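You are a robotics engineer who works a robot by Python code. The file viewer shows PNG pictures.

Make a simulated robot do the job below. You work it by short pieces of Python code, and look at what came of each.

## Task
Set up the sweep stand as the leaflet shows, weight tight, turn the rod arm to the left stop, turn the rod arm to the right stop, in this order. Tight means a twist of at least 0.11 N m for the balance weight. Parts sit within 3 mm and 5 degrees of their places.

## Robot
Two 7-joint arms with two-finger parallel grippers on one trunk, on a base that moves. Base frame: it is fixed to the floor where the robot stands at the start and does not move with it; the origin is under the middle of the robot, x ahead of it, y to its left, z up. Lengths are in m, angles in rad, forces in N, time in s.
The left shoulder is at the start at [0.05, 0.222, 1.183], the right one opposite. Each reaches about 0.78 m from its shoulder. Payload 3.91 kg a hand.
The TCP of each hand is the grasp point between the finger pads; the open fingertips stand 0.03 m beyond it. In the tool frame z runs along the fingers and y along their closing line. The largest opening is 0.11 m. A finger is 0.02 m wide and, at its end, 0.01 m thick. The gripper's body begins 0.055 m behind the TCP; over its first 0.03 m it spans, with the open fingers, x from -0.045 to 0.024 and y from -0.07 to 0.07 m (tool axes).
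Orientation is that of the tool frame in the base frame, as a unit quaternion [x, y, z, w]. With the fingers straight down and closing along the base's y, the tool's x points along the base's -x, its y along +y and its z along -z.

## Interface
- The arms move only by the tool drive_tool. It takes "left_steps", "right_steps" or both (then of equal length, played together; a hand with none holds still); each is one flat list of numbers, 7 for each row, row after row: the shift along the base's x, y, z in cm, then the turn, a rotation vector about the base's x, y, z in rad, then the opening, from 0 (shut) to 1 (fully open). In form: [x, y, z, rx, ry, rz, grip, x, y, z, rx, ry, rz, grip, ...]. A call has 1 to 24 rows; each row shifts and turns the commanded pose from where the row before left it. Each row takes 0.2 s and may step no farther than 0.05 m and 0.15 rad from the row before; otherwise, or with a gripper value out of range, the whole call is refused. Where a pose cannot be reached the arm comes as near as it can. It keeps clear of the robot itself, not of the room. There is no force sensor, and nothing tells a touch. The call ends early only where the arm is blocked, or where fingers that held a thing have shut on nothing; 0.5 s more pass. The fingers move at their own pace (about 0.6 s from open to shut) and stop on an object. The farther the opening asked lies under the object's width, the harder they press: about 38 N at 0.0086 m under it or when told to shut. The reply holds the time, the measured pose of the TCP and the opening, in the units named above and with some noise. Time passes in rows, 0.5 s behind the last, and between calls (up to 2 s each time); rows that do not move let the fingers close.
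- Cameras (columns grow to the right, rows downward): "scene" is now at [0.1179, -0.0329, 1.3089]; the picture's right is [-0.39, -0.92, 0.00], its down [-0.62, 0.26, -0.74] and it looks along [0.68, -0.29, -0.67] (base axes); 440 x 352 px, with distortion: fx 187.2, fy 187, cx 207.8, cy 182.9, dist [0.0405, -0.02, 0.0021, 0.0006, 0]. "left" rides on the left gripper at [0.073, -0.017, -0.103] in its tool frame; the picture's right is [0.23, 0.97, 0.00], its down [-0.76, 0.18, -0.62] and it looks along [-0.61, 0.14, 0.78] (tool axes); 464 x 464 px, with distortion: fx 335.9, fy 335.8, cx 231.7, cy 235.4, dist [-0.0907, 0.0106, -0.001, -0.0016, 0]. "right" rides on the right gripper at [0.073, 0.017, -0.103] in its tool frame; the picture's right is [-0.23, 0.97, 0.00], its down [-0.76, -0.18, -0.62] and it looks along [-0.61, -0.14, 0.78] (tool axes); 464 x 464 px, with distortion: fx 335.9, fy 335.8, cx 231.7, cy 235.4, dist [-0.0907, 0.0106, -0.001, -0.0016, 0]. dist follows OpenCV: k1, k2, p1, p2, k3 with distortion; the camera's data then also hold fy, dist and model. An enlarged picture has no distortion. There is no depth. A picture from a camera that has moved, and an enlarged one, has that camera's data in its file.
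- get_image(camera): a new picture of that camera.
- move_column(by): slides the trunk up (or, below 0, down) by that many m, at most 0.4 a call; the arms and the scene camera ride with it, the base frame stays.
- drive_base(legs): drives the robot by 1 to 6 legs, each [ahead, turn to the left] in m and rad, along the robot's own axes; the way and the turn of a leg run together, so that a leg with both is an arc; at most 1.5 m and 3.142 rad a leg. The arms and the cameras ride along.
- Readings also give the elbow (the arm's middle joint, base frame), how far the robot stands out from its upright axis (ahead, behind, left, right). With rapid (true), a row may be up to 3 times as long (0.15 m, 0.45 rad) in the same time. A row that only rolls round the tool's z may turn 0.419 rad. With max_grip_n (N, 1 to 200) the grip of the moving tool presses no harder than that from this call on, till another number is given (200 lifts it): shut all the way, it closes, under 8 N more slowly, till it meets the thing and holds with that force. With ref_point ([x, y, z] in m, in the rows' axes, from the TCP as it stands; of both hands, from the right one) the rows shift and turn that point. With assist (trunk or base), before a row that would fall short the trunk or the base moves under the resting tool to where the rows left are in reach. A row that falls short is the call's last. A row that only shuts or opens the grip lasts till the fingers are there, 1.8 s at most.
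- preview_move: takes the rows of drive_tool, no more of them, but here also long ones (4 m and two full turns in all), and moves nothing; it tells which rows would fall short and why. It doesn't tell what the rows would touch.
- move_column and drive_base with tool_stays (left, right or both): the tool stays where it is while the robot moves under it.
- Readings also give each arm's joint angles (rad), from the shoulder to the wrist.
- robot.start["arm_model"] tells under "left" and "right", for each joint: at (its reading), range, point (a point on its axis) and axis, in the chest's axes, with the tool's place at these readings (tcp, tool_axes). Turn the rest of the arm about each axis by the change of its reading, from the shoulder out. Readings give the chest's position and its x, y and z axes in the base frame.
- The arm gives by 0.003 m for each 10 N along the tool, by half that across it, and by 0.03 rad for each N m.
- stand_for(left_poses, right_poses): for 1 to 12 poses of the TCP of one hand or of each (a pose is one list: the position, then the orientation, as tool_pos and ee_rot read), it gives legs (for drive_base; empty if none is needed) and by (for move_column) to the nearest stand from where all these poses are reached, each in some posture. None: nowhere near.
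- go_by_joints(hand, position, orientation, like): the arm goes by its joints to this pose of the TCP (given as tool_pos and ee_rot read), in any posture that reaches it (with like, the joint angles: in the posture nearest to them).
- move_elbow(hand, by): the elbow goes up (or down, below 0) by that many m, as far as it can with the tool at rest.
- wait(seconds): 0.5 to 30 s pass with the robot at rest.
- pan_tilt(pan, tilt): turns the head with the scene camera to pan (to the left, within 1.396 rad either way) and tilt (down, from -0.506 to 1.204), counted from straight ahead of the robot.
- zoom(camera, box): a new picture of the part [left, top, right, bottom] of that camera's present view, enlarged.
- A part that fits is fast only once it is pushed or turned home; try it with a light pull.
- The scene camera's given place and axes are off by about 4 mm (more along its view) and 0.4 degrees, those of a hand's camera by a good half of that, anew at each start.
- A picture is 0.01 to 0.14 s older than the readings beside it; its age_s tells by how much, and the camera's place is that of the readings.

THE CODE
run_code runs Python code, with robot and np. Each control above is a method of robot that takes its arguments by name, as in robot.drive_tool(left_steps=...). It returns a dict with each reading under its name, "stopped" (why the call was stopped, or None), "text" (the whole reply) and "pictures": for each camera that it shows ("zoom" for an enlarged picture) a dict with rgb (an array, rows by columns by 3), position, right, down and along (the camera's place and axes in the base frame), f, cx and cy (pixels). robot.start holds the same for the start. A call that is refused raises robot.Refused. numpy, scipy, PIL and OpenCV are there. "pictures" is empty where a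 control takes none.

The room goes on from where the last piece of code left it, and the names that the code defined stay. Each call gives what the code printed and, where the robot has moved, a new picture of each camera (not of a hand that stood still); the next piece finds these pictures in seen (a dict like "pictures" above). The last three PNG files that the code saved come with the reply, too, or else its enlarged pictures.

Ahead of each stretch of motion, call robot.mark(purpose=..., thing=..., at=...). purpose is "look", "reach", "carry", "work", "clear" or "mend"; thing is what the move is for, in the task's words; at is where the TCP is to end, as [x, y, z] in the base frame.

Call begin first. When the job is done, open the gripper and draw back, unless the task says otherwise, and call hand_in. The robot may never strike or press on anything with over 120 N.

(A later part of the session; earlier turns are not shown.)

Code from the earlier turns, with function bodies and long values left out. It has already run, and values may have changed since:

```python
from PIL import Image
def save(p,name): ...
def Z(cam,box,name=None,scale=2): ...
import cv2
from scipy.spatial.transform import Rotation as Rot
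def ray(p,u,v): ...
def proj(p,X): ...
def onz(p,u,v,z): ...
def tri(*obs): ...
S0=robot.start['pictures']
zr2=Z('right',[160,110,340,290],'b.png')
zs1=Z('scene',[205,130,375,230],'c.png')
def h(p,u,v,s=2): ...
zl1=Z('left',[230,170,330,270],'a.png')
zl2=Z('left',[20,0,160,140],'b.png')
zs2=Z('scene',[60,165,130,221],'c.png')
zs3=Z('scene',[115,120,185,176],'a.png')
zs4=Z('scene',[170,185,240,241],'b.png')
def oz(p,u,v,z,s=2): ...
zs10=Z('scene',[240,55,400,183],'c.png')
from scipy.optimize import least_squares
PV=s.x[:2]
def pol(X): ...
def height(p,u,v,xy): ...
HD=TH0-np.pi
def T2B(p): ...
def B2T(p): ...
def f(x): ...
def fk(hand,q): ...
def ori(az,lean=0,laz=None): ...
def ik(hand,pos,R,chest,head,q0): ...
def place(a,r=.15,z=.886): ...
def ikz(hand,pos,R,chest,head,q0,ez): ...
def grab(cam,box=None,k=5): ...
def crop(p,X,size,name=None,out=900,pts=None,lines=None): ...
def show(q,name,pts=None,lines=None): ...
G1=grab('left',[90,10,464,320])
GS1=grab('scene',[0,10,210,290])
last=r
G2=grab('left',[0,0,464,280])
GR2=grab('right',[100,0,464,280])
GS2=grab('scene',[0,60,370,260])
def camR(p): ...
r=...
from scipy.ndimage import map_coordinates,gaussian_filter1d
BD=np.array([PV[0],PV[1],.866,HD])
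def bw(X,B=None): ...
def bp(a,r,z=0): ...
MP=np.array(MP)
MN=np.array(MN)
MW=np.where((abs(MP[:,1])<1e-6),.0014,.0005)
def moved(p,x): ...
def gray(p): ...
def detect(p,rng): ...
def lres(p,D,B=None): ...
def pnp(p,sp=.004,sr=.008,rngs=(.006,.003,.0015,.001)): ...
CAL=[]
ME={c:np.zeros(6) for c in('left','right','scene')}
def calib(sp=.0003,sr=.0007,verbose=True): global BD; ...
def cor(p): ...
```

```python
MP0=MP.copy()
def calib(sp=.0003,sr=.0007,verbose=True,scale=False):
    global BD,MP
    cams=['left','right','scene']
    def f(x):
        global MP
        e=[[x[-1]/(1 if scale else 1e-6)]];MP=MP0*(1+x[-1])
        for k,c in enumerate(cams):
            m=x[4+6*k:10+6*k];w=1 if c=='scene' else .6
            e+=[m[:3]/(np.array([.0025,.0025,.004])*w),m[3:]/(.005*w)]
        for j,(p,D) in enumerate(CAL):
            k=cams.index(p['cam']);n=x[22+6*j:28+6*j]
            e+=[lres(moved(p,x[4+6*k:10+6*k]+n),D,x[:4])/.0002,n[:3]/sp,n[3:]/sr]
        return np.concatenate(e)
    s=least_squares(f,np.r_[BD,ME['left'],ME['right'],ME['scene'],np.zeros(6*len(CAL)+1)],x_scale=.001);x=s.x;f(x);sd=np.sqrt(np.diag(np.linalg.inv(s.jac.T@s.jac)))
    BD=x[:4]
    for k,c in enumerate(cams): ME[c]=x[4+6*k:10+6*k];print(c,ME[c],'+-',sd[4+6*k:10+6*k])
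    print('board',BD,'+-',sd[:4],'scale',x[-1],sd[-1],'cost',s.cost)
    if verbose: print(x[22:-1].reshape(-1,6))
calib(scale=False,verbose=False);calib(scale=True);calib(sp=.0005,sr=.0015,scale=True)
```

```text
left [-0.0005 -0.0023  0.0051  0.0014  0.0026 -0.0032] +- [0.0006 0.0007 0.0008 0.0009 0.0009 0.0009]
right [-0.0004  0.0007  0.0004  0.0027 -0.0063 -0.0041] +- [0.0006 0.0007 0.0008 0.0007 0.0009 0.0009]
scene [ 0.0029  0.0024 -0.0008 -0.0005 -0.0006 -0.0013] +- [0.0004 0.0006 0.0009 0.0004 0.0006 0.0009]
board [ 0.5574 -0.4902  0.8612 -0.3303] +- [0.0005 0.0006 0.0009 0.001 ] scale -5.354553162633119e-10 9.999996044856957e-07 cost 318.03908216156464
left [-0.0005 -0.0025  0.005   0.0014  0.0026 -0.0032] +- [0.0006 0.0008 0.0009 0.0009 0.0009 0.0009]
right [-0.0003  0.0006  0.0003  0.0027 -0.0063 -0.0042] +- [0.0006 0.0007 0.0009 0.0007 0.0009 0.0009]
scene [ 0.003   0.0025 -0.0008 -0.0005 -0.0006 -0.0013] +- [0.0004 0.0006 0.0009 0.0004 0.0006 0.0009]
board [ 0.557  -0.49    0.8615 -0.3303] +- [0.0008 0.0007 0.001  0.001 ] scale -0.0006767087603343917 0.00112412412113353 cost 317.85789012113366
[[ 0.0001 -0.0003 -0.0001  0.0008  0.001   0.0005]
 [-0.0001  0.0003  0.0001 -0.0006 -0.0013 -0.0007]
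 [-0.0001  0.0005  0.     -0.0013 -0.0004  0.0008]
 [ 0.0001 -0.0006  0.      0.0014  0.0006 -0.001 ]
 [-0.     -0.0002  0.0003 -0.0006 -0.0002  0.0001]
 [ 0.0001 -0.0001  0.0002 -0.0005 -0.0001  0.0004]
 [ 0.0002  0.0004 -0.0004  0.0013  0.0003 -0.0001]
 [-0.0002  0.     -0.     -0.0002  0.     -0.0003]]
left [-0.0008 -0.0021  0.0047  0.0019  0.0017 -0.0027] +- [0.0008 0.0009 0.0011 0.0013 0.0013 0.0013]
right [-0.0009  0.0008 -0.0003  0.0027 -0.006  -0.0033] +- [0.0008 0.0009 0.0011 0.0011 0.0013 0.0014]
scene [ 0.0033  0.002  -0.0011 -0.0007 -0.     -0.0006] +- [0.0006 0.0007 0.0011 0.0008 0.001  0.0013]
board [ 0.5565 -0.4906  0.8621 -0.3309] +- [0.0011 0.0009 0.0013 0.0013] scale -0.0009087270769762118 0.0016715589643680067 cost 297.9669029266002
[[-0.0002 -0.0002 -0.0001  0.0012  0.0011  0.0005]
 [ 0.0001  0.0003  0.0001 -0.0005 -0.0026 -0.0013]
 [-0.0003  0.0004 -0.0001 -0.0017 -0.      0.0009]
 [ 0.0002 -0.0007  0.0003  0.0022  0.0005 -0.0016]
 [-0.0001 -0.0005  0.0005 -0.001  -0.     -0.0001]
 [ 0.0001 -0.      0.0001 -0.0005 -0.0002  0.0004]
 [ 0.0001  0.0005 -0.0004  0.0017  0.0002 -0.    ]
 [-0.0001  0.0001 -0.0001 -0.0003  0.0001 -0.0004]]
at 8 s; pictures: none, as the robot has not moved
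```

```python
calib(sp=.0005,sr=.0013,verbose=False)
def loc(p,verbose=False,rngs=(.004,.002,.001)):
    q=cor(p);x,D,e=pnp(q,.0008,.002,rngs)
    if verbose: print('pnp',x,len(D),round(e,5))
    o=moved(q,x);o['D']=D;return o
L1,L2,R2,S1,S2=[loc(p) for p in(G1,G2,GR2,GS1,GS2)]
def gate_boxes(L=.052,W=.018,H=.040,g=.020,hb=.008):
    return [([-L/2,-W/2,0],[-g/2,W/2,H]),([g/2,-W/2,0],[L/2,W/2,H]),([-g/2,-W/2,0],[g/2,W/2,hb])],[(-L/2,0),(L/2,0),(L/2,H),(g/2,H),(g/2,hb),(-g/2,hb),(-g/2,H),(-L/2,H)],W
def stop_boxes(L=.052,W=.018,H=.046):
    return [([-L/2,-W/2,0],[L/2,W/2,H])],[(-L/2,0),(L/2,0),(L/2,H),(-L/2,H)],W
def edges(m):
    B,P,W=m;E=[]
    for i in range(len(P)):
        a,b=P[i],P[(i+1)%len(P)]
        for y in(-W/2,W/2): E.append(([a[0],y,a[1]],[b[0],y,b[1]]))
        E.append(([a[0],-W/2,a[1]],[a[0],W/2,a[1]]))
    return np.array(E)
TS=np.linspace(.12,.88,9)
def samples(m):
    E=edges(m);X=E[:,0,None]+(E[:,1]-E[:,0])[:,None]*TS[None,:,None];T=E[:,1]-E[:,0];T/=np.linalg.norm(T,axis=1)[:,None]
    return X.reshape(-1,3),np.repeat(T,len(TS),0)
def hidden(X,c,B,eps=1e-4):
    d=c-X;d=np.where(abs(d)<1e-9,1e-9,d);hid=np.zeros(len(X),bool)
    for lo,hi in B:
        t1=(np.array(lo)+eps-X)/d;t2=(np.array(hi)-eps-X)/d;a=np.minimum(t1,t2).max(1);b=np.maximum(t1,t2).min(1);hid|=(b>np.maximum(a,0))&(a<1)
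    return hid
def edet(p,m,t,R,rng,extra=None):
    X,T=samples(m);vis=~hidden(X,R.T@(p['position']-t),m[0]);W=X@R.T+t
    if extra is not None: vis&=~extra(W)
    a=proj(p,W);b=proj(p,W+.001*T@R.T);n=(b-a)[:,::-1]*[1,-1];n/=np.linalg.norm(n,axis=1)[:,None]
    px=max(3,rng*p['f']/((t-p['position'])@p['along']));s=np.arange(-px-4,px+4.01,.25);out=[];im=p['rgb']
    for i in np.where(vis)[0]:
        uv=a[i]+s[:,None,None]*n[i]+np.arange(-3,4)[None,:,None]*np.array([n[i,1],-n[i,0]])
        if uv.min()<1 or uv[...,0].max()>im.shape[1]-2 or uv[...,1].max()>im.shape[0]-2: continue
        I=cv2.remap(im,uv[...,0].astype(np.float32),uv[...,1].astype(np.float32),cv2.INTER_LINEAR).astype(float).mean(1)
        g=np.linalg.norm(gaussian_filter1d(I,4,axis=0,order=1),axis=1)*4;j=16+np.argmax(g[16:-16])
        if j in(16,len(s)-17) or g[j]<2.0: continue
        out.append((i,*(a[i]+s[j]*n[i]),*n[i],min(1,g[j]/12)))
    return np.array(out).reshape(-1,6)
def eres(p,m,t,R,D):
    X,_=samples(m);a=proj(p,X[D[:,0].astype(int)]@R.T+t);return ((a-D[:,1:3])*D[:,3:5]).sum(1)*D[:,5]*((t-p['position'])@p['along'])/p['f']
def Rz(a): return Rot.from_euler('z',a).as_matrix()
def fitpart(ps,mf,dims,t,R,sig=(.01,.01,.001,1e-4,1e-4,.2),sd=1e-6,rngs=(.005,.003,.0015,.0008),extra=None):
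    t=np.array(t,float);dims=np.array(dims,float);x=np.zeros(6+len(dims));sg=np.r_[sig,np.ones(len(dims))*sd]
    un=lambda x:(mf(*(dims+x[6:])),t+x[:3],Rot.from_rotvec(x[3:6]).as_matrix()@R)
    for rng in rngs:
        Ds=[edet(p,*un(x),rng,extra) for p in ps]
        s=least_squares(lambda x:np.concatenate([eres(p,*un(x),D)/(rng/6) for p,D in zip(ps,Ds)]+[np.repeat(x/sg/4,16)]),x,loss='soft_l1' if rng>.002 else 'cauchy',x_scale=np.minimum(sg,.01));x=s.x
    e=np.concatenate([eres(p,*un(x),D) for p,D in zip(ps,Ds)]);print('  fit n',len(e),'med mm',round(np.median(abs(e))*1000,3),'inl',(abs(e)<.0003).mean().round(2),'dims',dims+x[6:])
    return un(x)
def over(p,m,t,R,name,size=.11):
    E=edges(m)@R.T+t;c=t+R@[0,0,.02]
    return crop(p,c,size*p['f']/((c-p['position'])@p['along']),name,lines=E)
def yaw(R): return np.degrees(np.arctan2(R[1,0],R[0,0])-HD)
for p in(zl1,zl2):p['cam']='left'
for p in(zs2,zs3,zs4):p['cam']='scene'
zt=BD[2]-.008
GD=[.052,.018,.04,.02,.008];SD=[.052,.018,.046]
def init(p,a,b,s=2):
    A,B=oz(p,*a,zt,s),oz(p,*b,zt,s);d=(B-A)/np.linalg.norm(B-A);n=np.array([-d[1],d[0],0]);n*=np.sign(n@(A-p['position']));return (A+B)/2+.009*n,Rz(np.arctan2(d[1],d[0]))
green=fitpart([cor(zl1)],gate_boxes,GD,*init(cor(zl1),(424,678),(672,589)),sig=(.01,.01,.0001,1e-4,1e-4,.2),sd=.003,rngs=(.003,.0015,.0008));print('green',B2T(green[1]),yaw(green[2]));over(cor(zl1),*green,'a.png')
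cr=cor(crop(G2,[.928,-.002,.88],350));
red=fitpart([L2],gate_boxes,GD,*init(cr,(189,338),(529,373),1),sig=(.01,.01,.0001,1e-4,1e-4,.2),sd=.003,rngs=(.003,.0015,.0008));print('red',B2T(red[1]),yaw(red[2]));over(L2,*red,'b.png')
stopN=fitpart([cor(zl2),S2],stop_boxes,SD,*init(cor(zl2),(776,428),(527,378)),sig=(.01,.01,.003,1e-4,1e-4,.2),sd=.003,rngs=(.004,.003,.0015,.0008));print('stopN',B2T(stopN[1]),yaw(stopN[2]));over(S2,*stopN,'c.png')
```

```text
left [-0.0007 -0.0019  0.0048  0.0016  0.0018 -0.0029] +- [0.0008 0.0008 0.0011 0.0012 0.0013 0.0013]
right [-0.0008  0.001  -0.0001  0.0027 -0.0062 -0.0034] +- [0.0007 0.0008 0.001  0.001  0.0012 0.0013]
scene [ 0.003   0.0019 -0.0011 -0.0007 -0.0001 -0.0007] +- [0.0006 0.0007 0.0011 0.0007 0.0009 0.0012]
board [ 0.5571 -0.4907  0.8617 -0.3308] +- [0.0006 0.0008 0.0011 0.0012] scale -3.175408949263762e-10 9.99999816254928e-07 cost 299.94490899718016
  fit n 159 med mm 0.049 inl 0.82 dims [0.0511 0.0173 0.0395 0.0199 0.0079]
green [0.5928 0.382  0.8537] 148.1038196360684
  fit n 156 med mm 0.043 inl 0.97 dims [0.0505 0.0173 0.0392 0.0201 0.0078]
red [0.8839 0.2961 0.8537] 97.01357432321068
  fit n 127 med mm 0.076 inl 0.68 dims [0.0503 0.0168 0.0534]
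stopN [0.4774 0.0043 0.8472] -68.18826538273254
at 8 s; pictures: a.png, b.png, c.png
```

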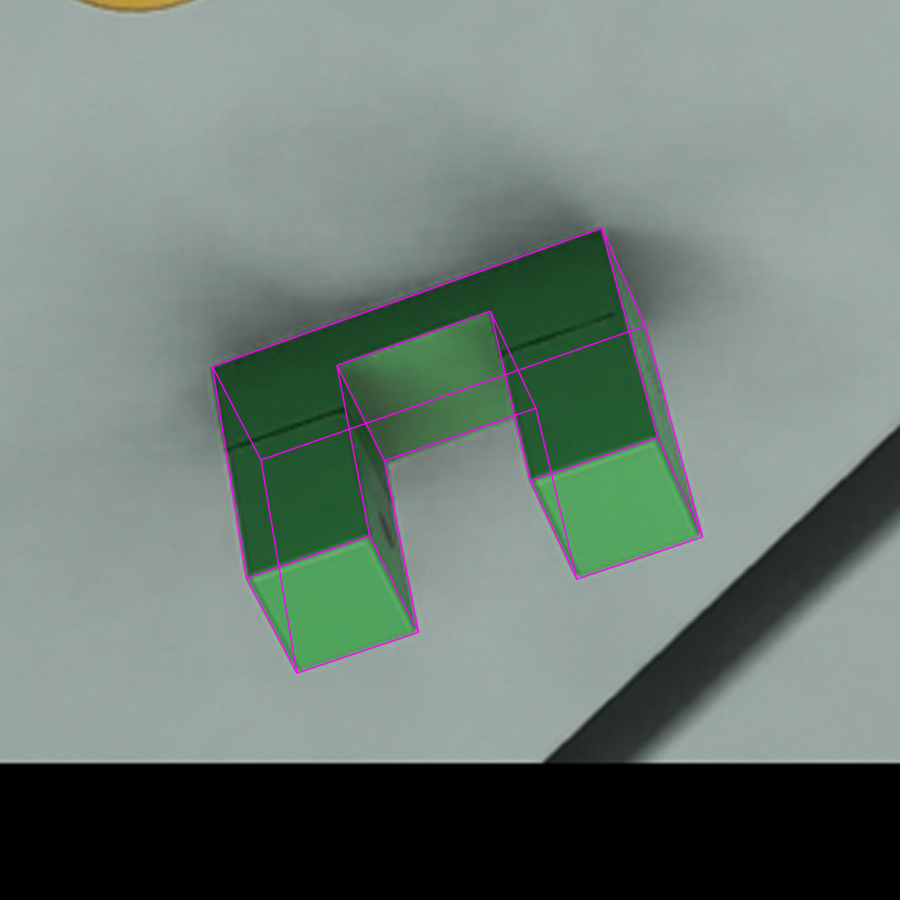

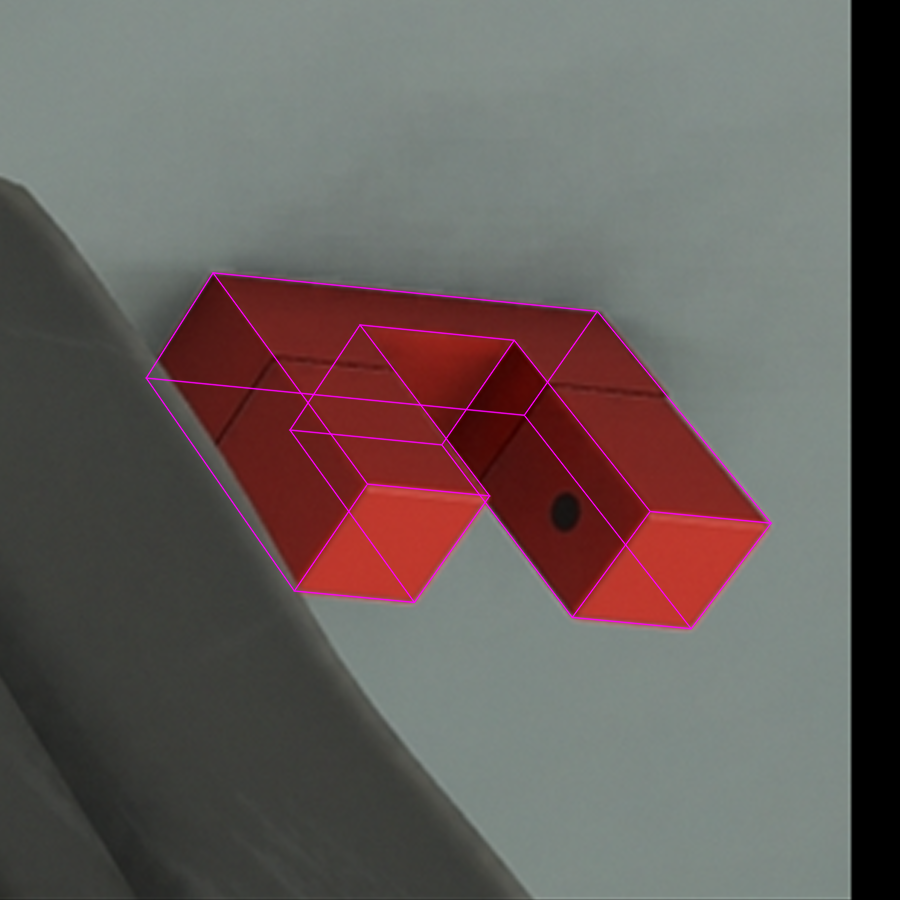

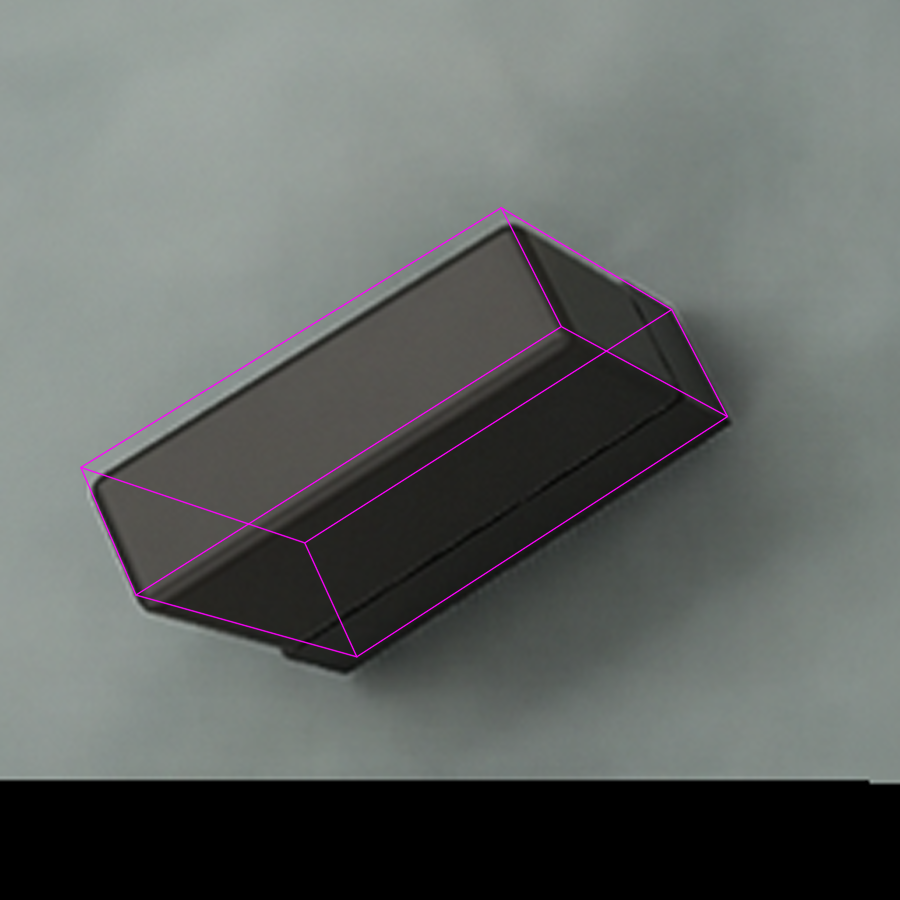

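```python
from scipy.interpolate import PchipInterpolator
from scipy.spatial.transform import Slerp
GRIP={'left':1.,'right':1.}
def pose(hand): return np.array(last[hand+'_tool_pos']),Rot.from_quat(last[hand+'_ee_rot']).as_matrix()
def rows(hand,wps,grip=None,v=.04,w=.135,start=None,nmin=2,gfrom=0.):
    p0,R0=start or pose(hand);P=[p0]+[np.array(a[0],float) for a in wps];Rs=Rot.from_matrix([R0]+[a[1] for a in wps])
    c=np.r_[0,np.cumsum([max(np.linalg.norm(P[i+1]-P[i])/v,(Rs[i+1]*Rs[i].inv()).magnitude()/w,1e-3) for i in range(len(wps))])]
    n=max(nmin,int(np.ceil(c[-1]))+1)
    while True:
        wt=np.ones(n)
        if n>3: wt[0]=wt[-1]=.45
        s=np.r_[0,np.cumsum(wt)];s=np.clip(s/s[-1]*c[-1],0,c[-1]);p=PchipInterpolator(c,np.array(P))(s);q=Slerp(c,Rs)(s)
        dp=np.diff(p,axis=0);dr=(q[1:]*q[:-1].inv()).as_rotvec()
        if np.linalg.norm(dp,axis=1).max()<.049 and np.linalg.norm(dr,axis=1).max()<.149: break
        n+=1
    g0=GRIP[hand];g=np.full(n,g0) if grip is None else g0+(grip-g0)*np.clip((np.arange(1,n+1)/n-gfrom)/(.8-.8*gfrom),0,1)
    return np.c_[dp*100,dr,g]
def status(hand):
    p,R=pose(hand);print(hand,'tcpT',B2T(p),'x',B2T(R[:,0]),'z',B2T(R[:,2]),'open',last[hand+'_opening'],'q',last[hand+'_joint angles'],'elbow',B2T(last[hand+'_elbow']),'chest z',last['chest position'][2],'t',last['time_s'])
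def run(hand,A,quiet=False,**kw):
    global last
    A=np.atleast_2d(np.array(A,float))
    for i in range(0,len(A),24):
        last=robot.drive_tool(**{hand+'_steps':[float(x) for x in A[i:i+24].ravel()]},**kw);GRIP[hand]=A[i:i+24][-1,6]
        ex=[l for l in last['text'].split('\n') if l.split(':')[0] not in robot.start]
        if ex: print(ex)
        if last['stopped']: print('STOPPED',last['stopped']);break
    if not quiet: status(hand)
    return last
def prev(hand,A):
    A=np.array(A)
    while len(A)>24:
        if len(A)%2: A=np.r_[A,[[0,0,0,0,0,0,A[-1,6]]]]
        A=np.c_[A[::2,:3]+A[1::2,:3],(Rot.from_rotvec(A[1::2,3:6])*Rot.from_rotvec(A[::2,3:6])).as_rotvec(),A[1::2,6]]
    print(robot.preview_move(**{hand+'_steps':[float(x) for x in A.ravel()]})['text'])
UP=np.array([0,0,1.])
def mark(purpose,thing,at): robot.mark(purpose=purpose,thing=thing,at=[float(x) for x in at])
Rg=ori(187,20);pg=red[1]+.025*UP-.015*Rg[:,2];ph=pg-.055*Rg[:,2]
A=rows('left',[(ph,Rg)],grip=.72);print(len(A));prev('left',A)
Rp=ori(50,20);pp=bw(bp(-40,.15,.025))[0]-.015*Rp[:,2]
prev('left',rows('left',[(ph,Rg),(pg,Rg),(pg+.05*UP,Rg),(T2B([.70,.1,.99]),ori(120,20)),(pp+.05*UP,Rp),(pp,Rp)]))
```

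```text
16
every row is in reach
every row is in reach
at 8 s; pictures: scene
```

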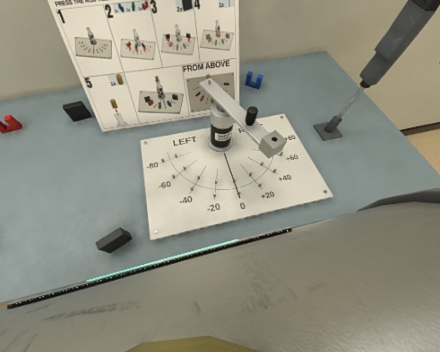

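```python
mark('reach','red gate',pg)
robot.pan_tilt(pan=0.2,tilt=1.0)
run('left',A);print(B2T(ph))
G3=grab('left',[110,60,370,280]);GS3=grab('scene',[0,60,440,290])
print(last['text'][-300:])
crop(cor(G3),red[1]+.02*UP,1200,'a.png');
```

```text
["left joints allow a turn about the tool's z of: [3.142, -2.793]"]
left tcpT [0.8602 0.2918 0.9424] x [-0.9349 -0.112  -0.3368] z [ 0.3344  0.0401 -0.9416] open 0.0791 q [1.625, 0.852, -1.934, 0.97, 1.712, -0.99, 0.223] elbow [0.5153 0.2868 1.1882] chest z 1.1817 t 13.0
[0.8601 0.2932 0.9445]
: [3.142, -2.793]
trunk travel left (down, up): [-0.425, 0.058]
robot x, y, heading: [0.1985, -0.2257, -0.32]
stands out: [0.629, 0.293, 0.501, 0.576]
chest position: [0.1977, -0.2268, 1.1817]
chest axes: [[0.9491, -0.3151, 0.0], [0.3151, 0.9491, 0.0], [0.0, 0.0, 1.0]]
head pan, tilt: [0.199, 0.998]
at 13 s; pictures: scene, left, a.png
```

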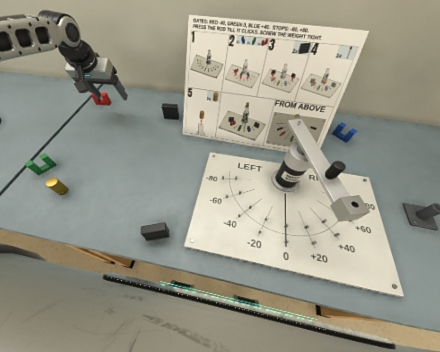

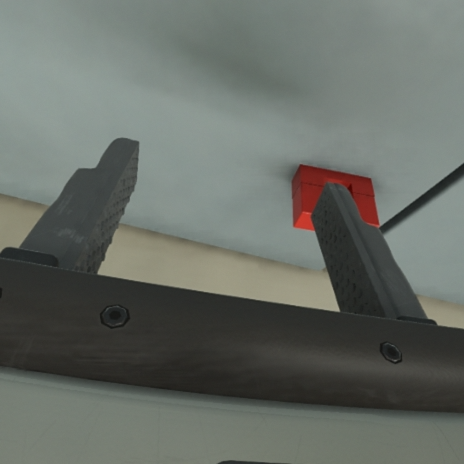

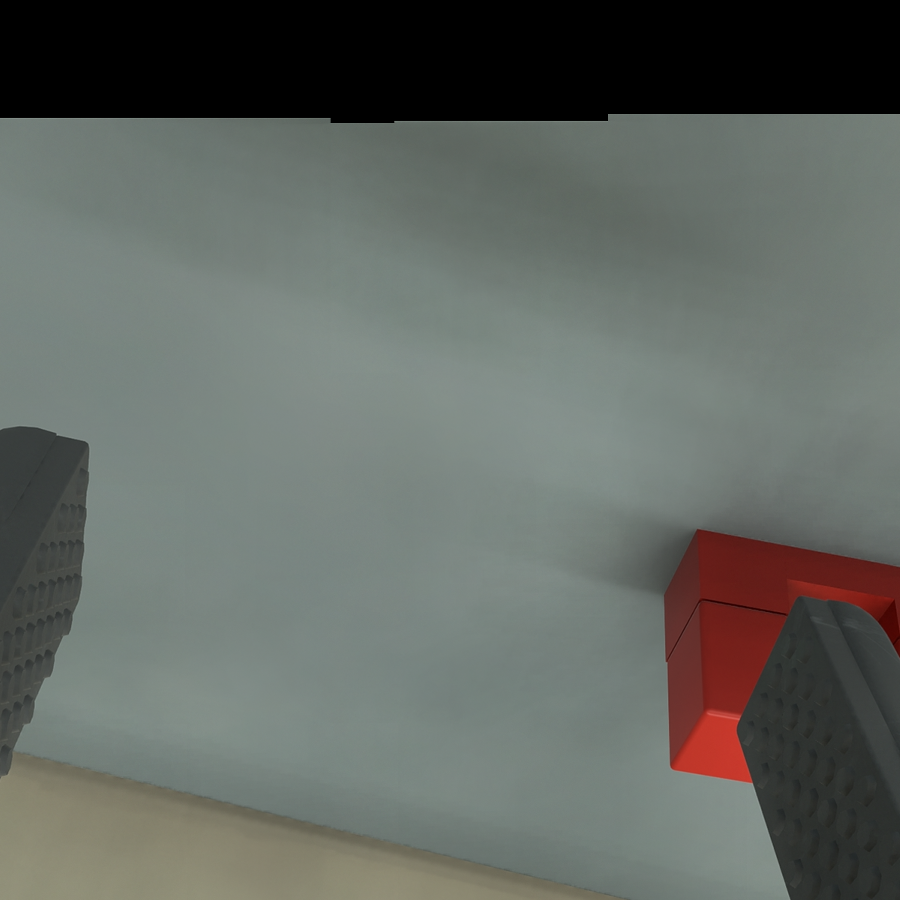

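```python
G3=grab('left',[90,100,400,260]);S3=loc(GS3,True)
c=crop(cor(G3),proj(cor(G3),onz(seen['left'],335,195,.87))[0],600,'a.png')
over(S3,*red,'b.png',size=.3)
print(B2T(onz(seen['left'],300,164,zt)),B2T(onz(seen['left'],371,178,zt)),B2T(seen['left']['position']),B2T(G3['position']),seen['left']['age_s'])
over(S2,*red,'c.png',size=.3)
print(A)
```

```text
pnp [-0.0002  0.0002  0.0005 -0.0001 -0.0003 -0.0006] 300 9e-05
[0.9023 0.3479 0.8537] [0.8939 0.3986 0.8537] [0.7605 0.2634 1.0143] [0.7605 0.2634 1.0143] 0.108
[[ 0.9982  1.0862 -0.8499 -0.0027 -0.0101  0.0033  0.9781]
 [ 2.2183  2.4138 -1.8886 -0.006  -0.0225  0.0074  0.9563]
 [ 2.2183  2.4138 -1.8886 -0.006  -0.0225  0.0074  0.9344]
 [ 2.2183  2.4138 -1.8886 -0.006  -0.0225  0.0074  0.9125]
 [ 2.2183  2.4138 -1.8886 -0.006  -0.0225  0.0074  0.8906]
 [ 2.2183  2.4138 -1.8886 -0.006  -0.0225  0.0074  0.8688]
 [ 2.2183  2.4138 -1.8886 -0.006  -0.0225  0.0074  0.8469]
 [ 2.2183  2.4138 -1.8886 -0.006  -0.0225  0.0074  0.825 ]
 [ 2.2183  2.4138 -1.8886 -0.006  -0.0225  0.0074  0.8031]
 [ 2.2183  2.4138 -1.8886 -0.006  -0.0225  0.0074  0.7812]
 [ 2.2183  2.4138 -1.8886 -0.006  -0.0225  0.0074  0.7594]
 [ 2.2183  2.4138 -1.8886 -0.006  -0.0225  0.0074  0.7375]
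 [ 2.2183  2.4138 -1.8886 -0.006  -0.0225  0.0074  0.72  ]
 [ 2.2183  2.4138 -1.8886 -0.006  -0.0225  0.0074  0.72  ]
 [ 2.2183  2.4138 -1.8886 -0.006  -0.0225  0.0074  0.72  ]
 [ 0.9982  1.0862 -0.8499 -0.0027 -0.0101  0.0033  0.72  ]]
at 13 s; pictures: a.png, b.png, c.png
```

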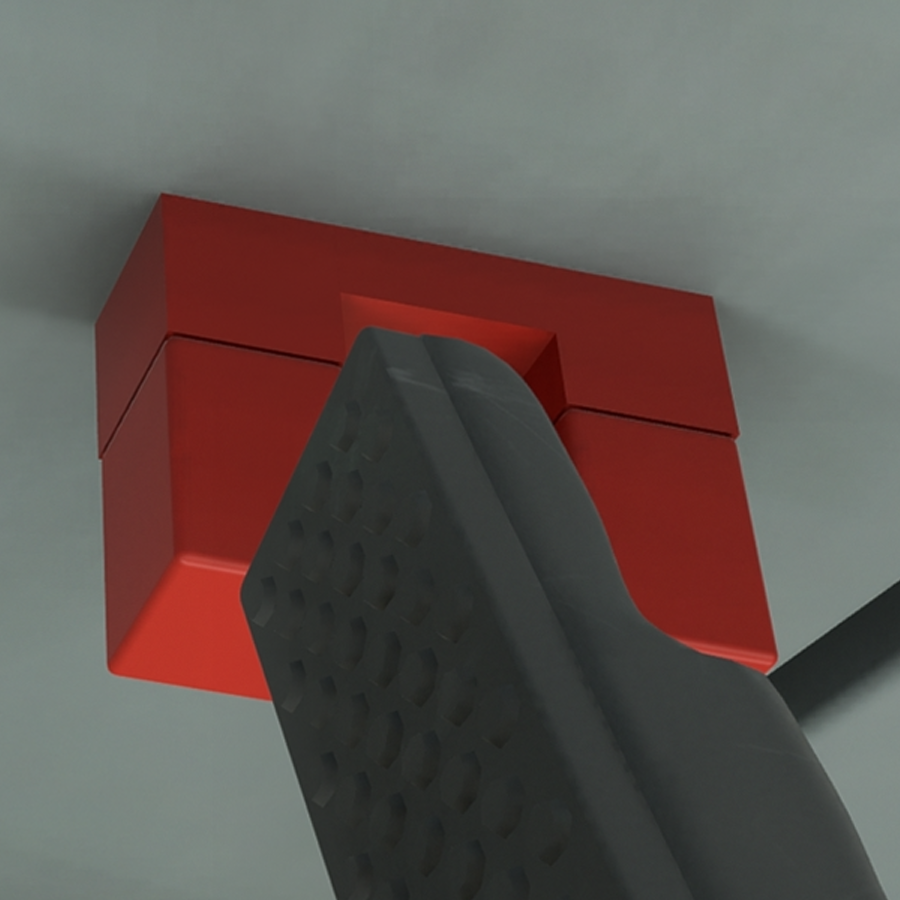

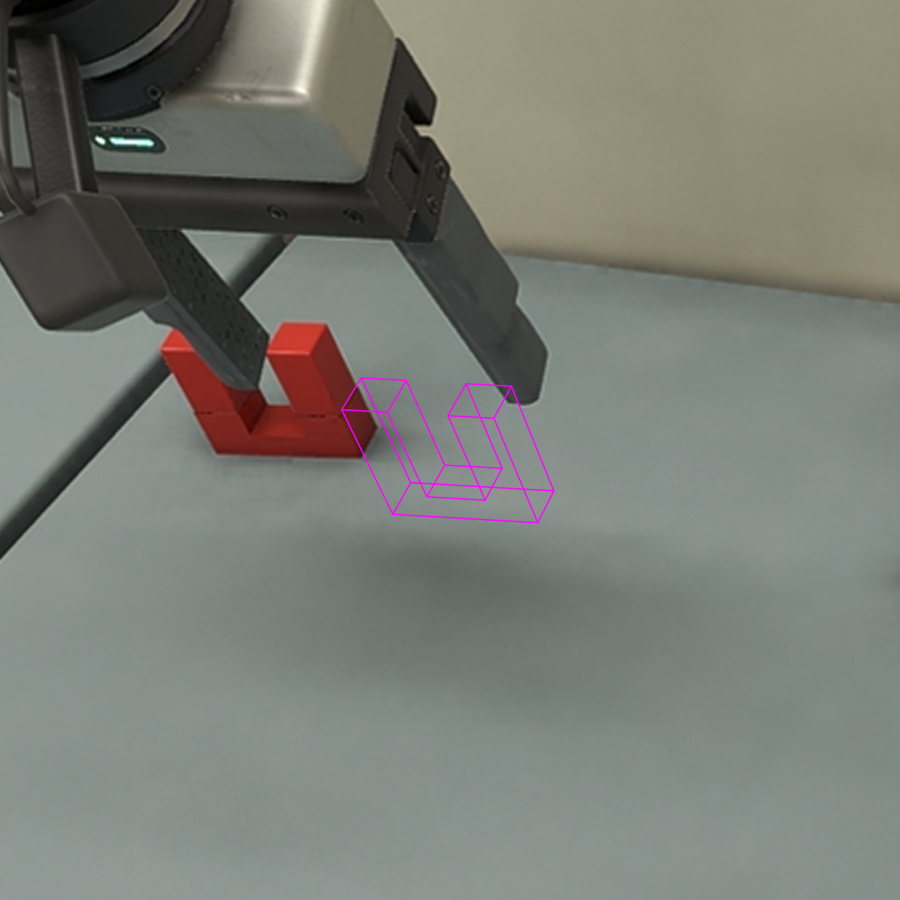

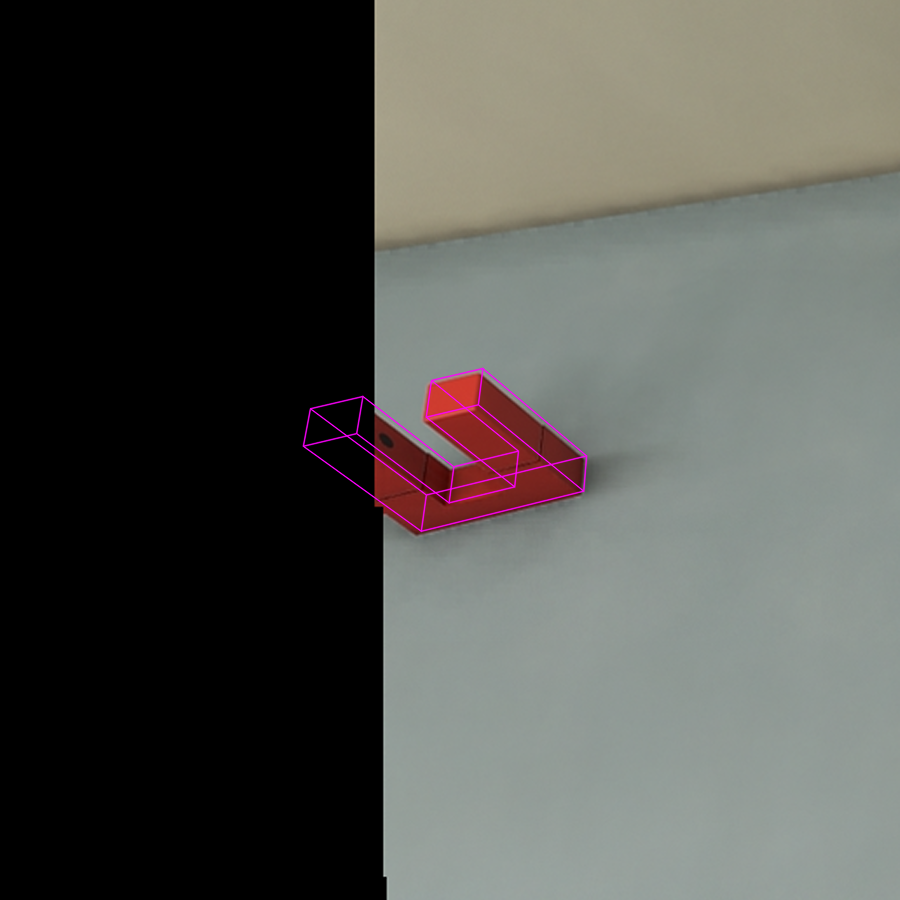

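```python
red0=red
red=fitpart([cor(G3),S3],gate_boxes,GD,*init(c,(163,193),(713,296),1),sig=(.01,.01,.003,1e-4,1e-4,.2),sd=.002,rngs=(.003,.002,.001,.0006));print('red',B2T(red[1]),yaw(red[2]));over(cor(G3),*red,'a.png',.08)
for z in(.85,.852,.854):
    a,b,d=[oz(c,*uv,z,1) for uv in[(163,193),(713,296),(95,323)]];print(z,np.linalg.norm(a-b),np.linalg.norm(a-d))
over(S3,*green,'b.png',.3)
Rg=ori(yaw(red[2])+90,40);pg=red[1]+.026*UP-.014*Rg[:,2];ph=pg-.05*Rg[:,2]+.012*UP
Rp=ori(50,40);pp=bw(bp(-40,.15,.026))[0]-.014*Rp[:,2]
print(B2T(ph),B2T(pg))
prev('left',rows('left',[(ph,Rg),(pg,Rg),(pg+.05*UP,Rg),(T2B([.70,.1,.99]),ori(120,40)),(pp+.05*UP,Rp),(pp,Rp)]))
```

```text
fit n 198 med mm 0.152 inl 0.65 dims [0.0507 0.0143 0.0389 0.02   0.0077]
red [0.9031 0.3712 0.8546] 99.26412567245508
0.85 0.05115834007233202 0.017494382126485786
0.852 0.05051969514580233 0.017275987659971497
0.854 0.049881050219272624 0.0170575931934571
[0.8625 0.3646 0.9416] [0.8943 0.3698 0.8913]
every row is in reach
at 13 s; pictures: scene, a.png, b.png
```

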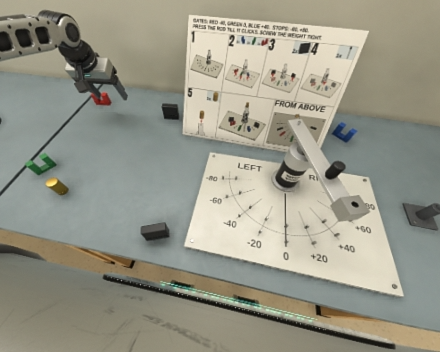

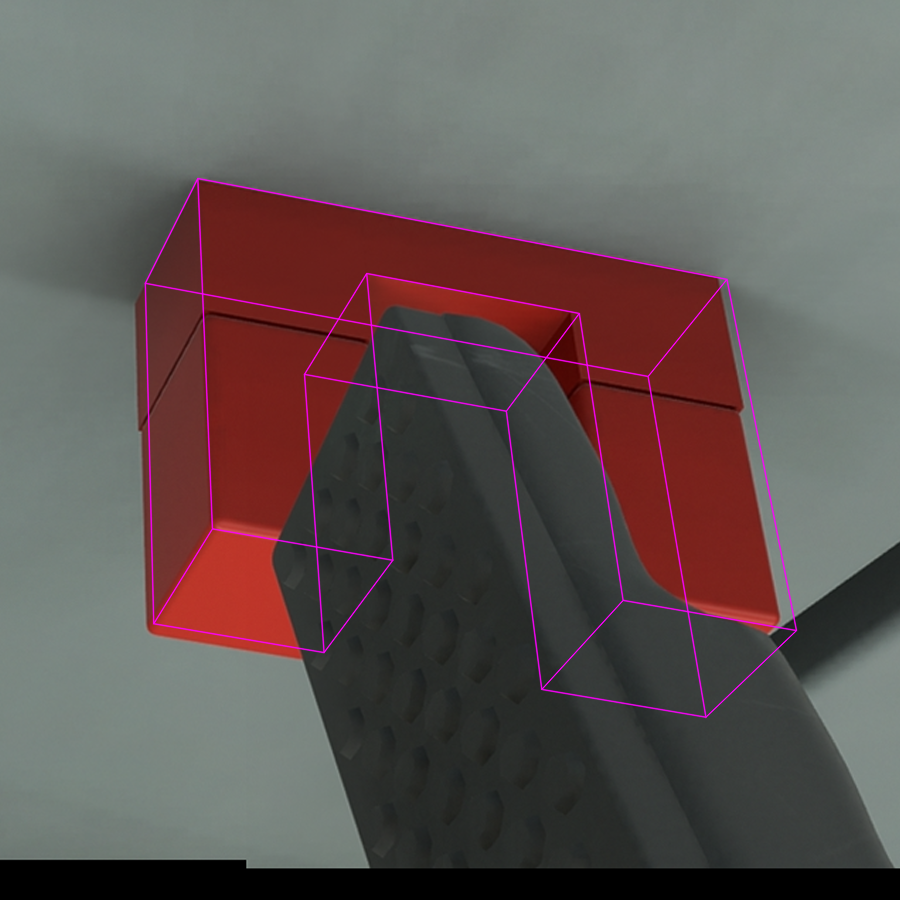

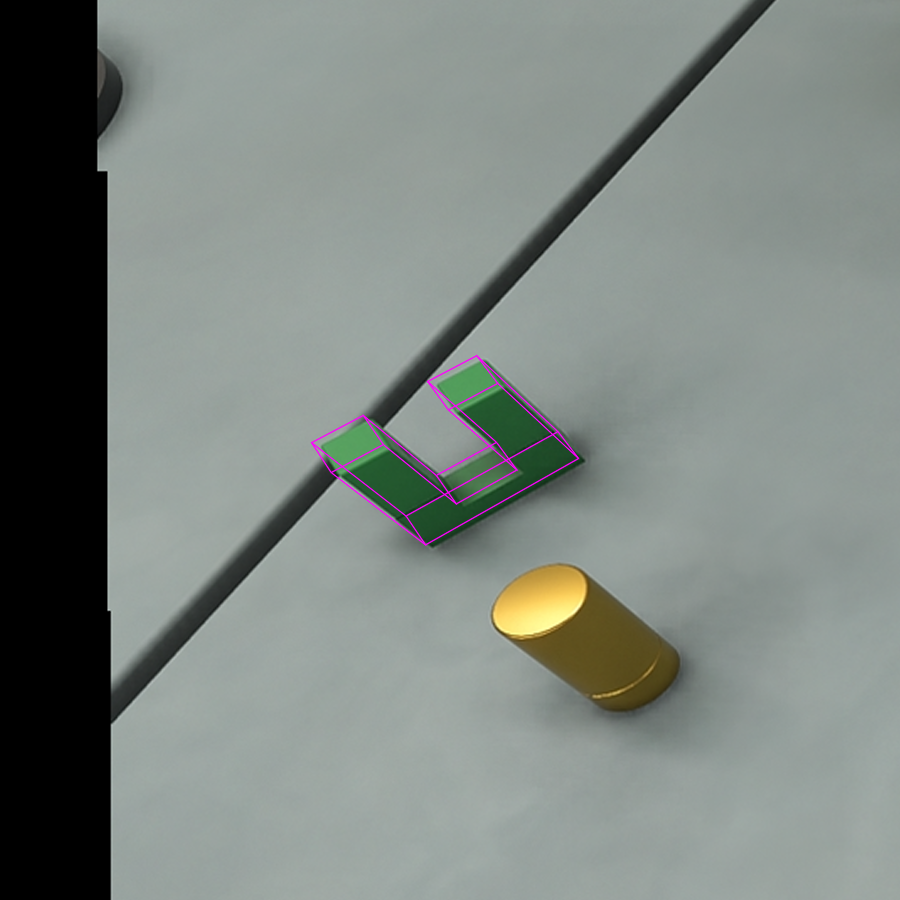

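```python
zt=.8517
red=fitpart([cor(G3)],gate_boxes,[.051,.0175,.04,.02,.008],*init(c,(163,193),(713,296),1),sig=(.01,.01,.0001,1e-4,1e-4,.2),sd=.001,rngs=(.002,.001,.0006));print('red',B2T(red[1]),yaw(red[2]))
Rg=ori(yaw(red[2])+90,40);pg=red[1]+.027*UP-.014*Rg[:,2];ph=pg-.05*Rg[:,2]+.012*UP
mark('reach','red gate',pg)
run('left',rows('left',[(ph,Rg)],w=.1));print(B2T(ph))
G4=grab('left',[90,60,400,260]);G4['r']=last
red2=fitpart([cor(G4)],gate_boxes,[.051,.0175,.04,.02,.008],*red[1:],sig=(.01,.01,.0001,1e-4,1e-4,.2),sd=.001);print('red',B2T(red2[1]),yaw(red2[2]))
c4=over(cor(G4),*red2,'a.png',.14)
```

```text
fit n 100 med mm 0.032 inl 0.91 dims [0.0504 0.017  0.039  0.02   0.0078]
red [0.907  0.3728 0.8517] 99.43035076423399
["left joints allow a turn about the tool's z of: [3.142, -2.618]"]
left tcpT [0.8666 0.367  0.9413] x [-0.7549 -0.1275 -0.6434] z [ 0.6348  0.1049 -0.7656] open 0.0791 q [1.545, 1.049, -1.894, 1.068, 1.553, -0.574, 0.267] elbow [0.4693 0.3233 1.172 ] chest z 1.1817 t 14.7
[0.8665 0.3661 0.9397]
  fit n 156 med mm 0.036 inl 0.92 dims [0.0506 0.0164 0.0393 0.0196 0.0078]
red [0.9083 0.3794 0.8517] 99.2157749730497
at 15 s; pictures: scene, left, a.png
```

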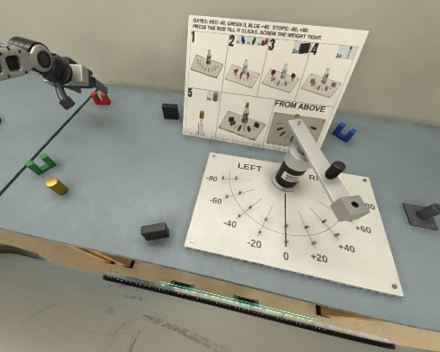

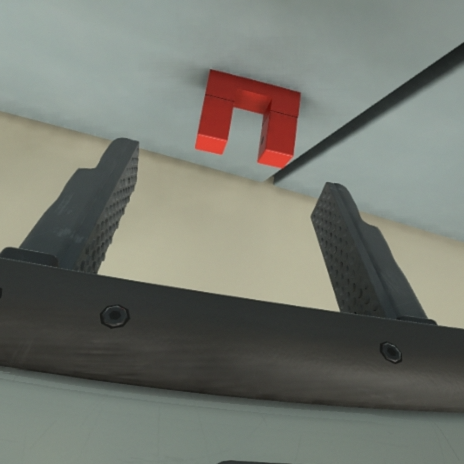

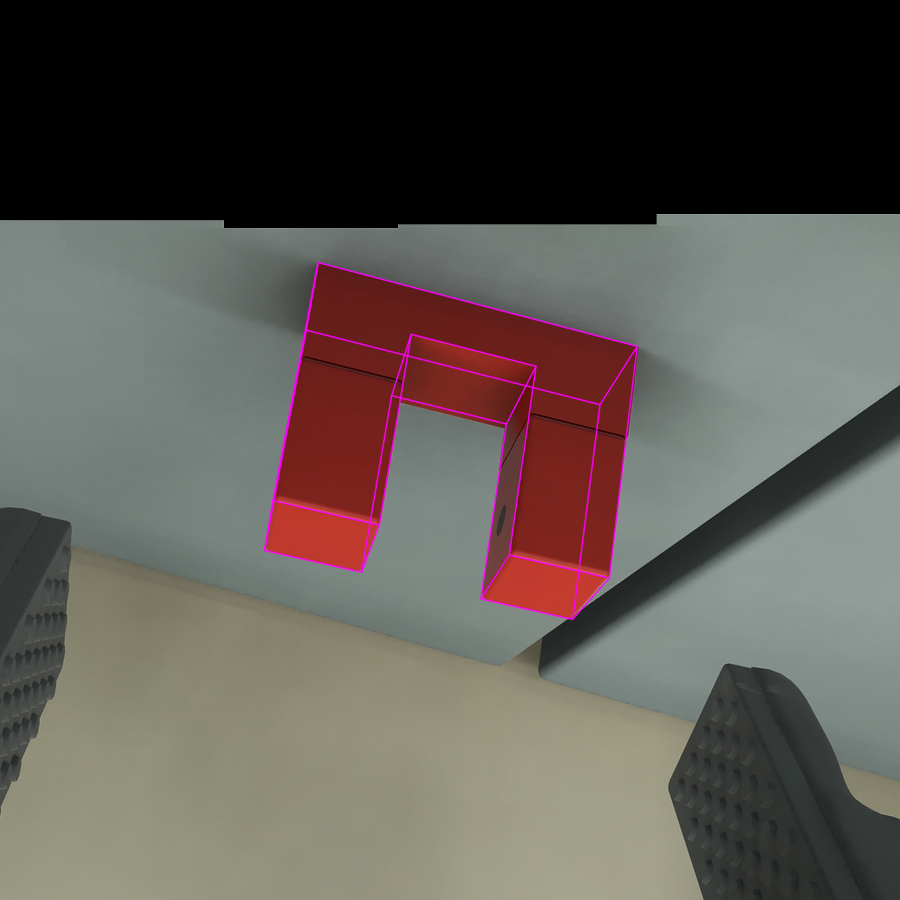

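```python
GS4=grab('scene',[60,65,140,130]);q=dict(GS4);q.update({k:S3[k] for k in('position','right','down','along')})
a=crop(S3,red[1]+.02*UP,200,out=450);b=crop(q,red[1]+.02*UP,200,out=450)
Image.fromarray(np.hstack([a['rgb'],b['rgb']])).save('a.png')
def toolcam(hand,p):
    """picture p with its camera given in the tool frame (nominal mount)"""
    s=-1 if hand=='left' else 1
    R=Rot.from_rotvec([-0.5685,-0.4487,1.2883] if hand=='left' else [-0.4772,-0.6036,1.7238]).as_matrix()
    q=dict(p);q.update(position=np.array([.0726,s*.0168,-.1032]),right=R[:,0],down=R[:,1],along=R[:,2]);return q
T=[];FT=[]
for p,o in[(G2,.11),(G4,.0791)]:
    row=[]
    for s in(-1,1):
        k=crop(toolcam('left',p),[0,s*o/2,.03],300,out=450);FT.append(k);show(cor(k),'t.png',pts=[[x,s*o/2,.03] for x in(-.01,.01)]);row.append(np.array(Image.open('t.png')))
    T.append(np.hstack(row))
import os;os.remove('t.png')
Image.fromarray(np.vstack(T)).save('b.png')
```

```text
at 15 s; pictures: a.png, b.png
```

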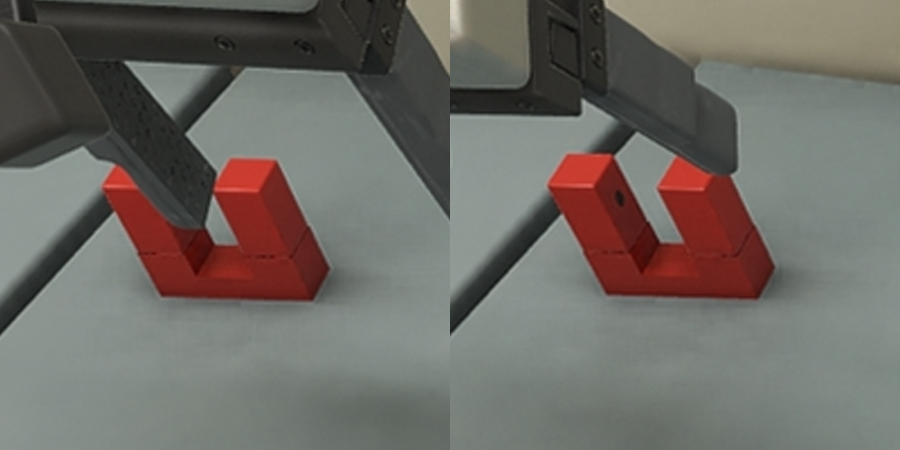

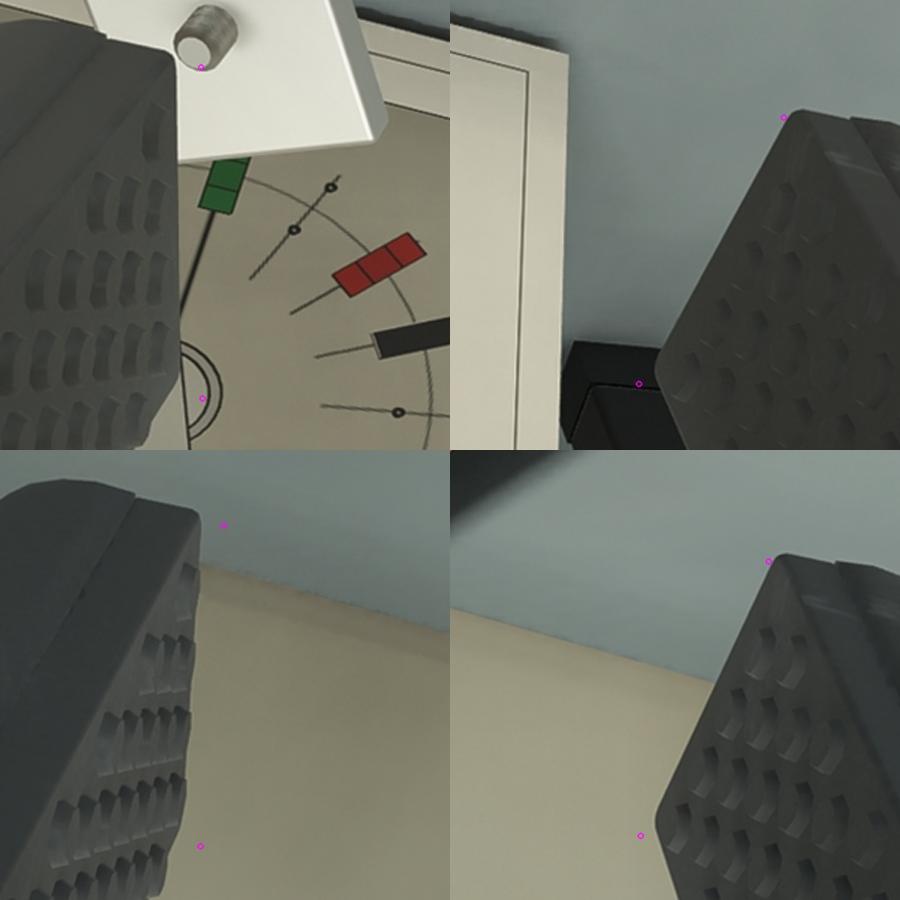

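```python
red=red2
Rg=ori(yaw(red[2])+90,40);pg=red[1]+.027*UP-.014*Rg[:,2]
mark('reach','red gate',pg)
p,R=pose('left');run('left',rows('left',[(pg-.025*Rg[:,2]+.004*UP,Rg),(pg,Rg)],v=.02));print(B2T(pg))
G5=grab('left',[90,40,400,260]);G5['r']=last
red3=fitpart([cor(G5)],gate_boxes,[.051,.0175,.04,.02,.008],*red[1:],sig=(.01,.01,.0001,1e-4,1e-4,.2),sd=.001);print('red',B2T(red3[1]),yaw(red3[2]))
c5=over(cor(G5),*red3,'a.png',.10)
def intool(hand,t,R):
    p,Q=pose(hand);return Q.T@(t-p),Q.T@R
print(intool('left',*red3[1:]))
```

```text
["left joints allow a turn about the tool's z of: [2.793, -3.316]"]
left tcpT [0.8976 0.3792 0.8899] x [-0.7552 -0.1257 -0.6433] z [ 0.6348  0.1042 -0.7656] open 0.0791 q [1.321, 0.824, -1.73, 0.63, 1.82, -0.536, -0.101] elbow [0.5168 0.2819 1.1248] chest z 1.1817 t 16.1
[0.8994 0.378  0.8894]
  fit n 152 med mm 0.033 inl 0.99 dims [0.0489 0.0172 0.0377 0.0189 0.0076]
red [0.9066 0.3797 0.8517] 99.81456844707499
(array([ 0.0178, -0.0009,  0.035 ]), array([[ 0.0049,  0.7656, -0.6433],
       [ 1.    , -0.0073, -0.0011],
       [-0.0055, -0.6433, -0.7656]]))
at 16 s; pictures: scene, left, a.png
```

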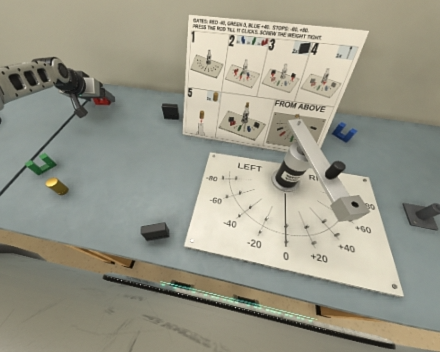

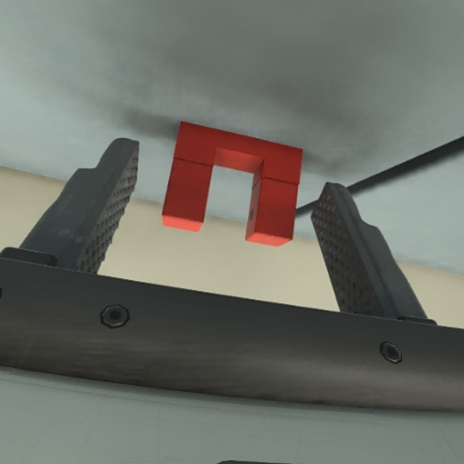

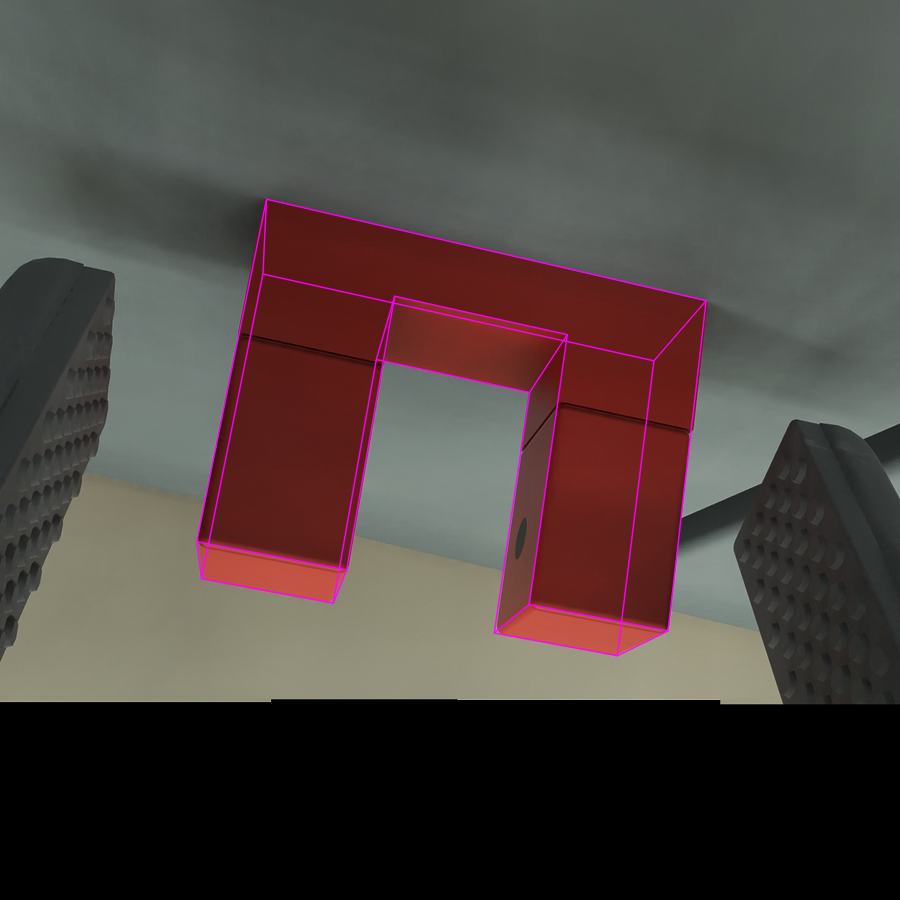

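```python
j=fitpart([cor(G4),cor(G5)],gate_boxes,[.052,.018,.04,.02,.008],red[1]+T2B([.005,.001,-.004]),red[2],sig=(.01,.01,.01,1e-4,1e-4,.2),sd=.01,rngs=(.003,.002,.001,.0006));print('red',B2T(j[1]),yaw(j[2]))
for g in (G3,G4,G5):
    k=fitpart([cor(g)],gate_boxes,[.052,.018,.04,.02,.008],j[1]-(T2B([.001,.006,0]) if g is G3 else 0),j[2],sig=(.01,.01,.01,1e-4,1e-4,.2),rngs=(.003,.002,.001,.0006));print('red',B2T(k[1]),yaw(k[2]))
GS5=grab('scene',[60,65,140,130]);GS5.update({k:S3[k] for k in('position','right','down','along')})
p,R=pose('left')
crop(GS5,red[1]+.02*UP,200,'a.png',pts=[p+R@[x,-.0405,.03] for x in(-.01,.01)],lines=edges(j[0])@j[2].T+j[1]);
```

```text
fit n 251 med mm 0.055 inl 0.88 dims [0.053  0.0182 0.0401 0.0196 0.0081]
red [0.9144 0.3816 0.8475] 99.4889724547041
  fit n 99 med mm 0.05 inl 0.9 dims [0.052 0.018 0.04  0.02  0.008]
red [0.912  0.3765 0.8465] 99.42877460943429
  fit n 152 med mm 0.078 inl 0.86 dims [0.052 0.018 0.04  0.02  0.008]
red [0.9134 0.381  0.8482] 99.46406100683878
  fit n 151 med mm 0.055 inl 0.99 dims [0.052 0.018 0.04  0.02  0.008]
red [0.9141 0.382  0.8476] 99.85184830873058
at 16 s; pictures: a.png
```

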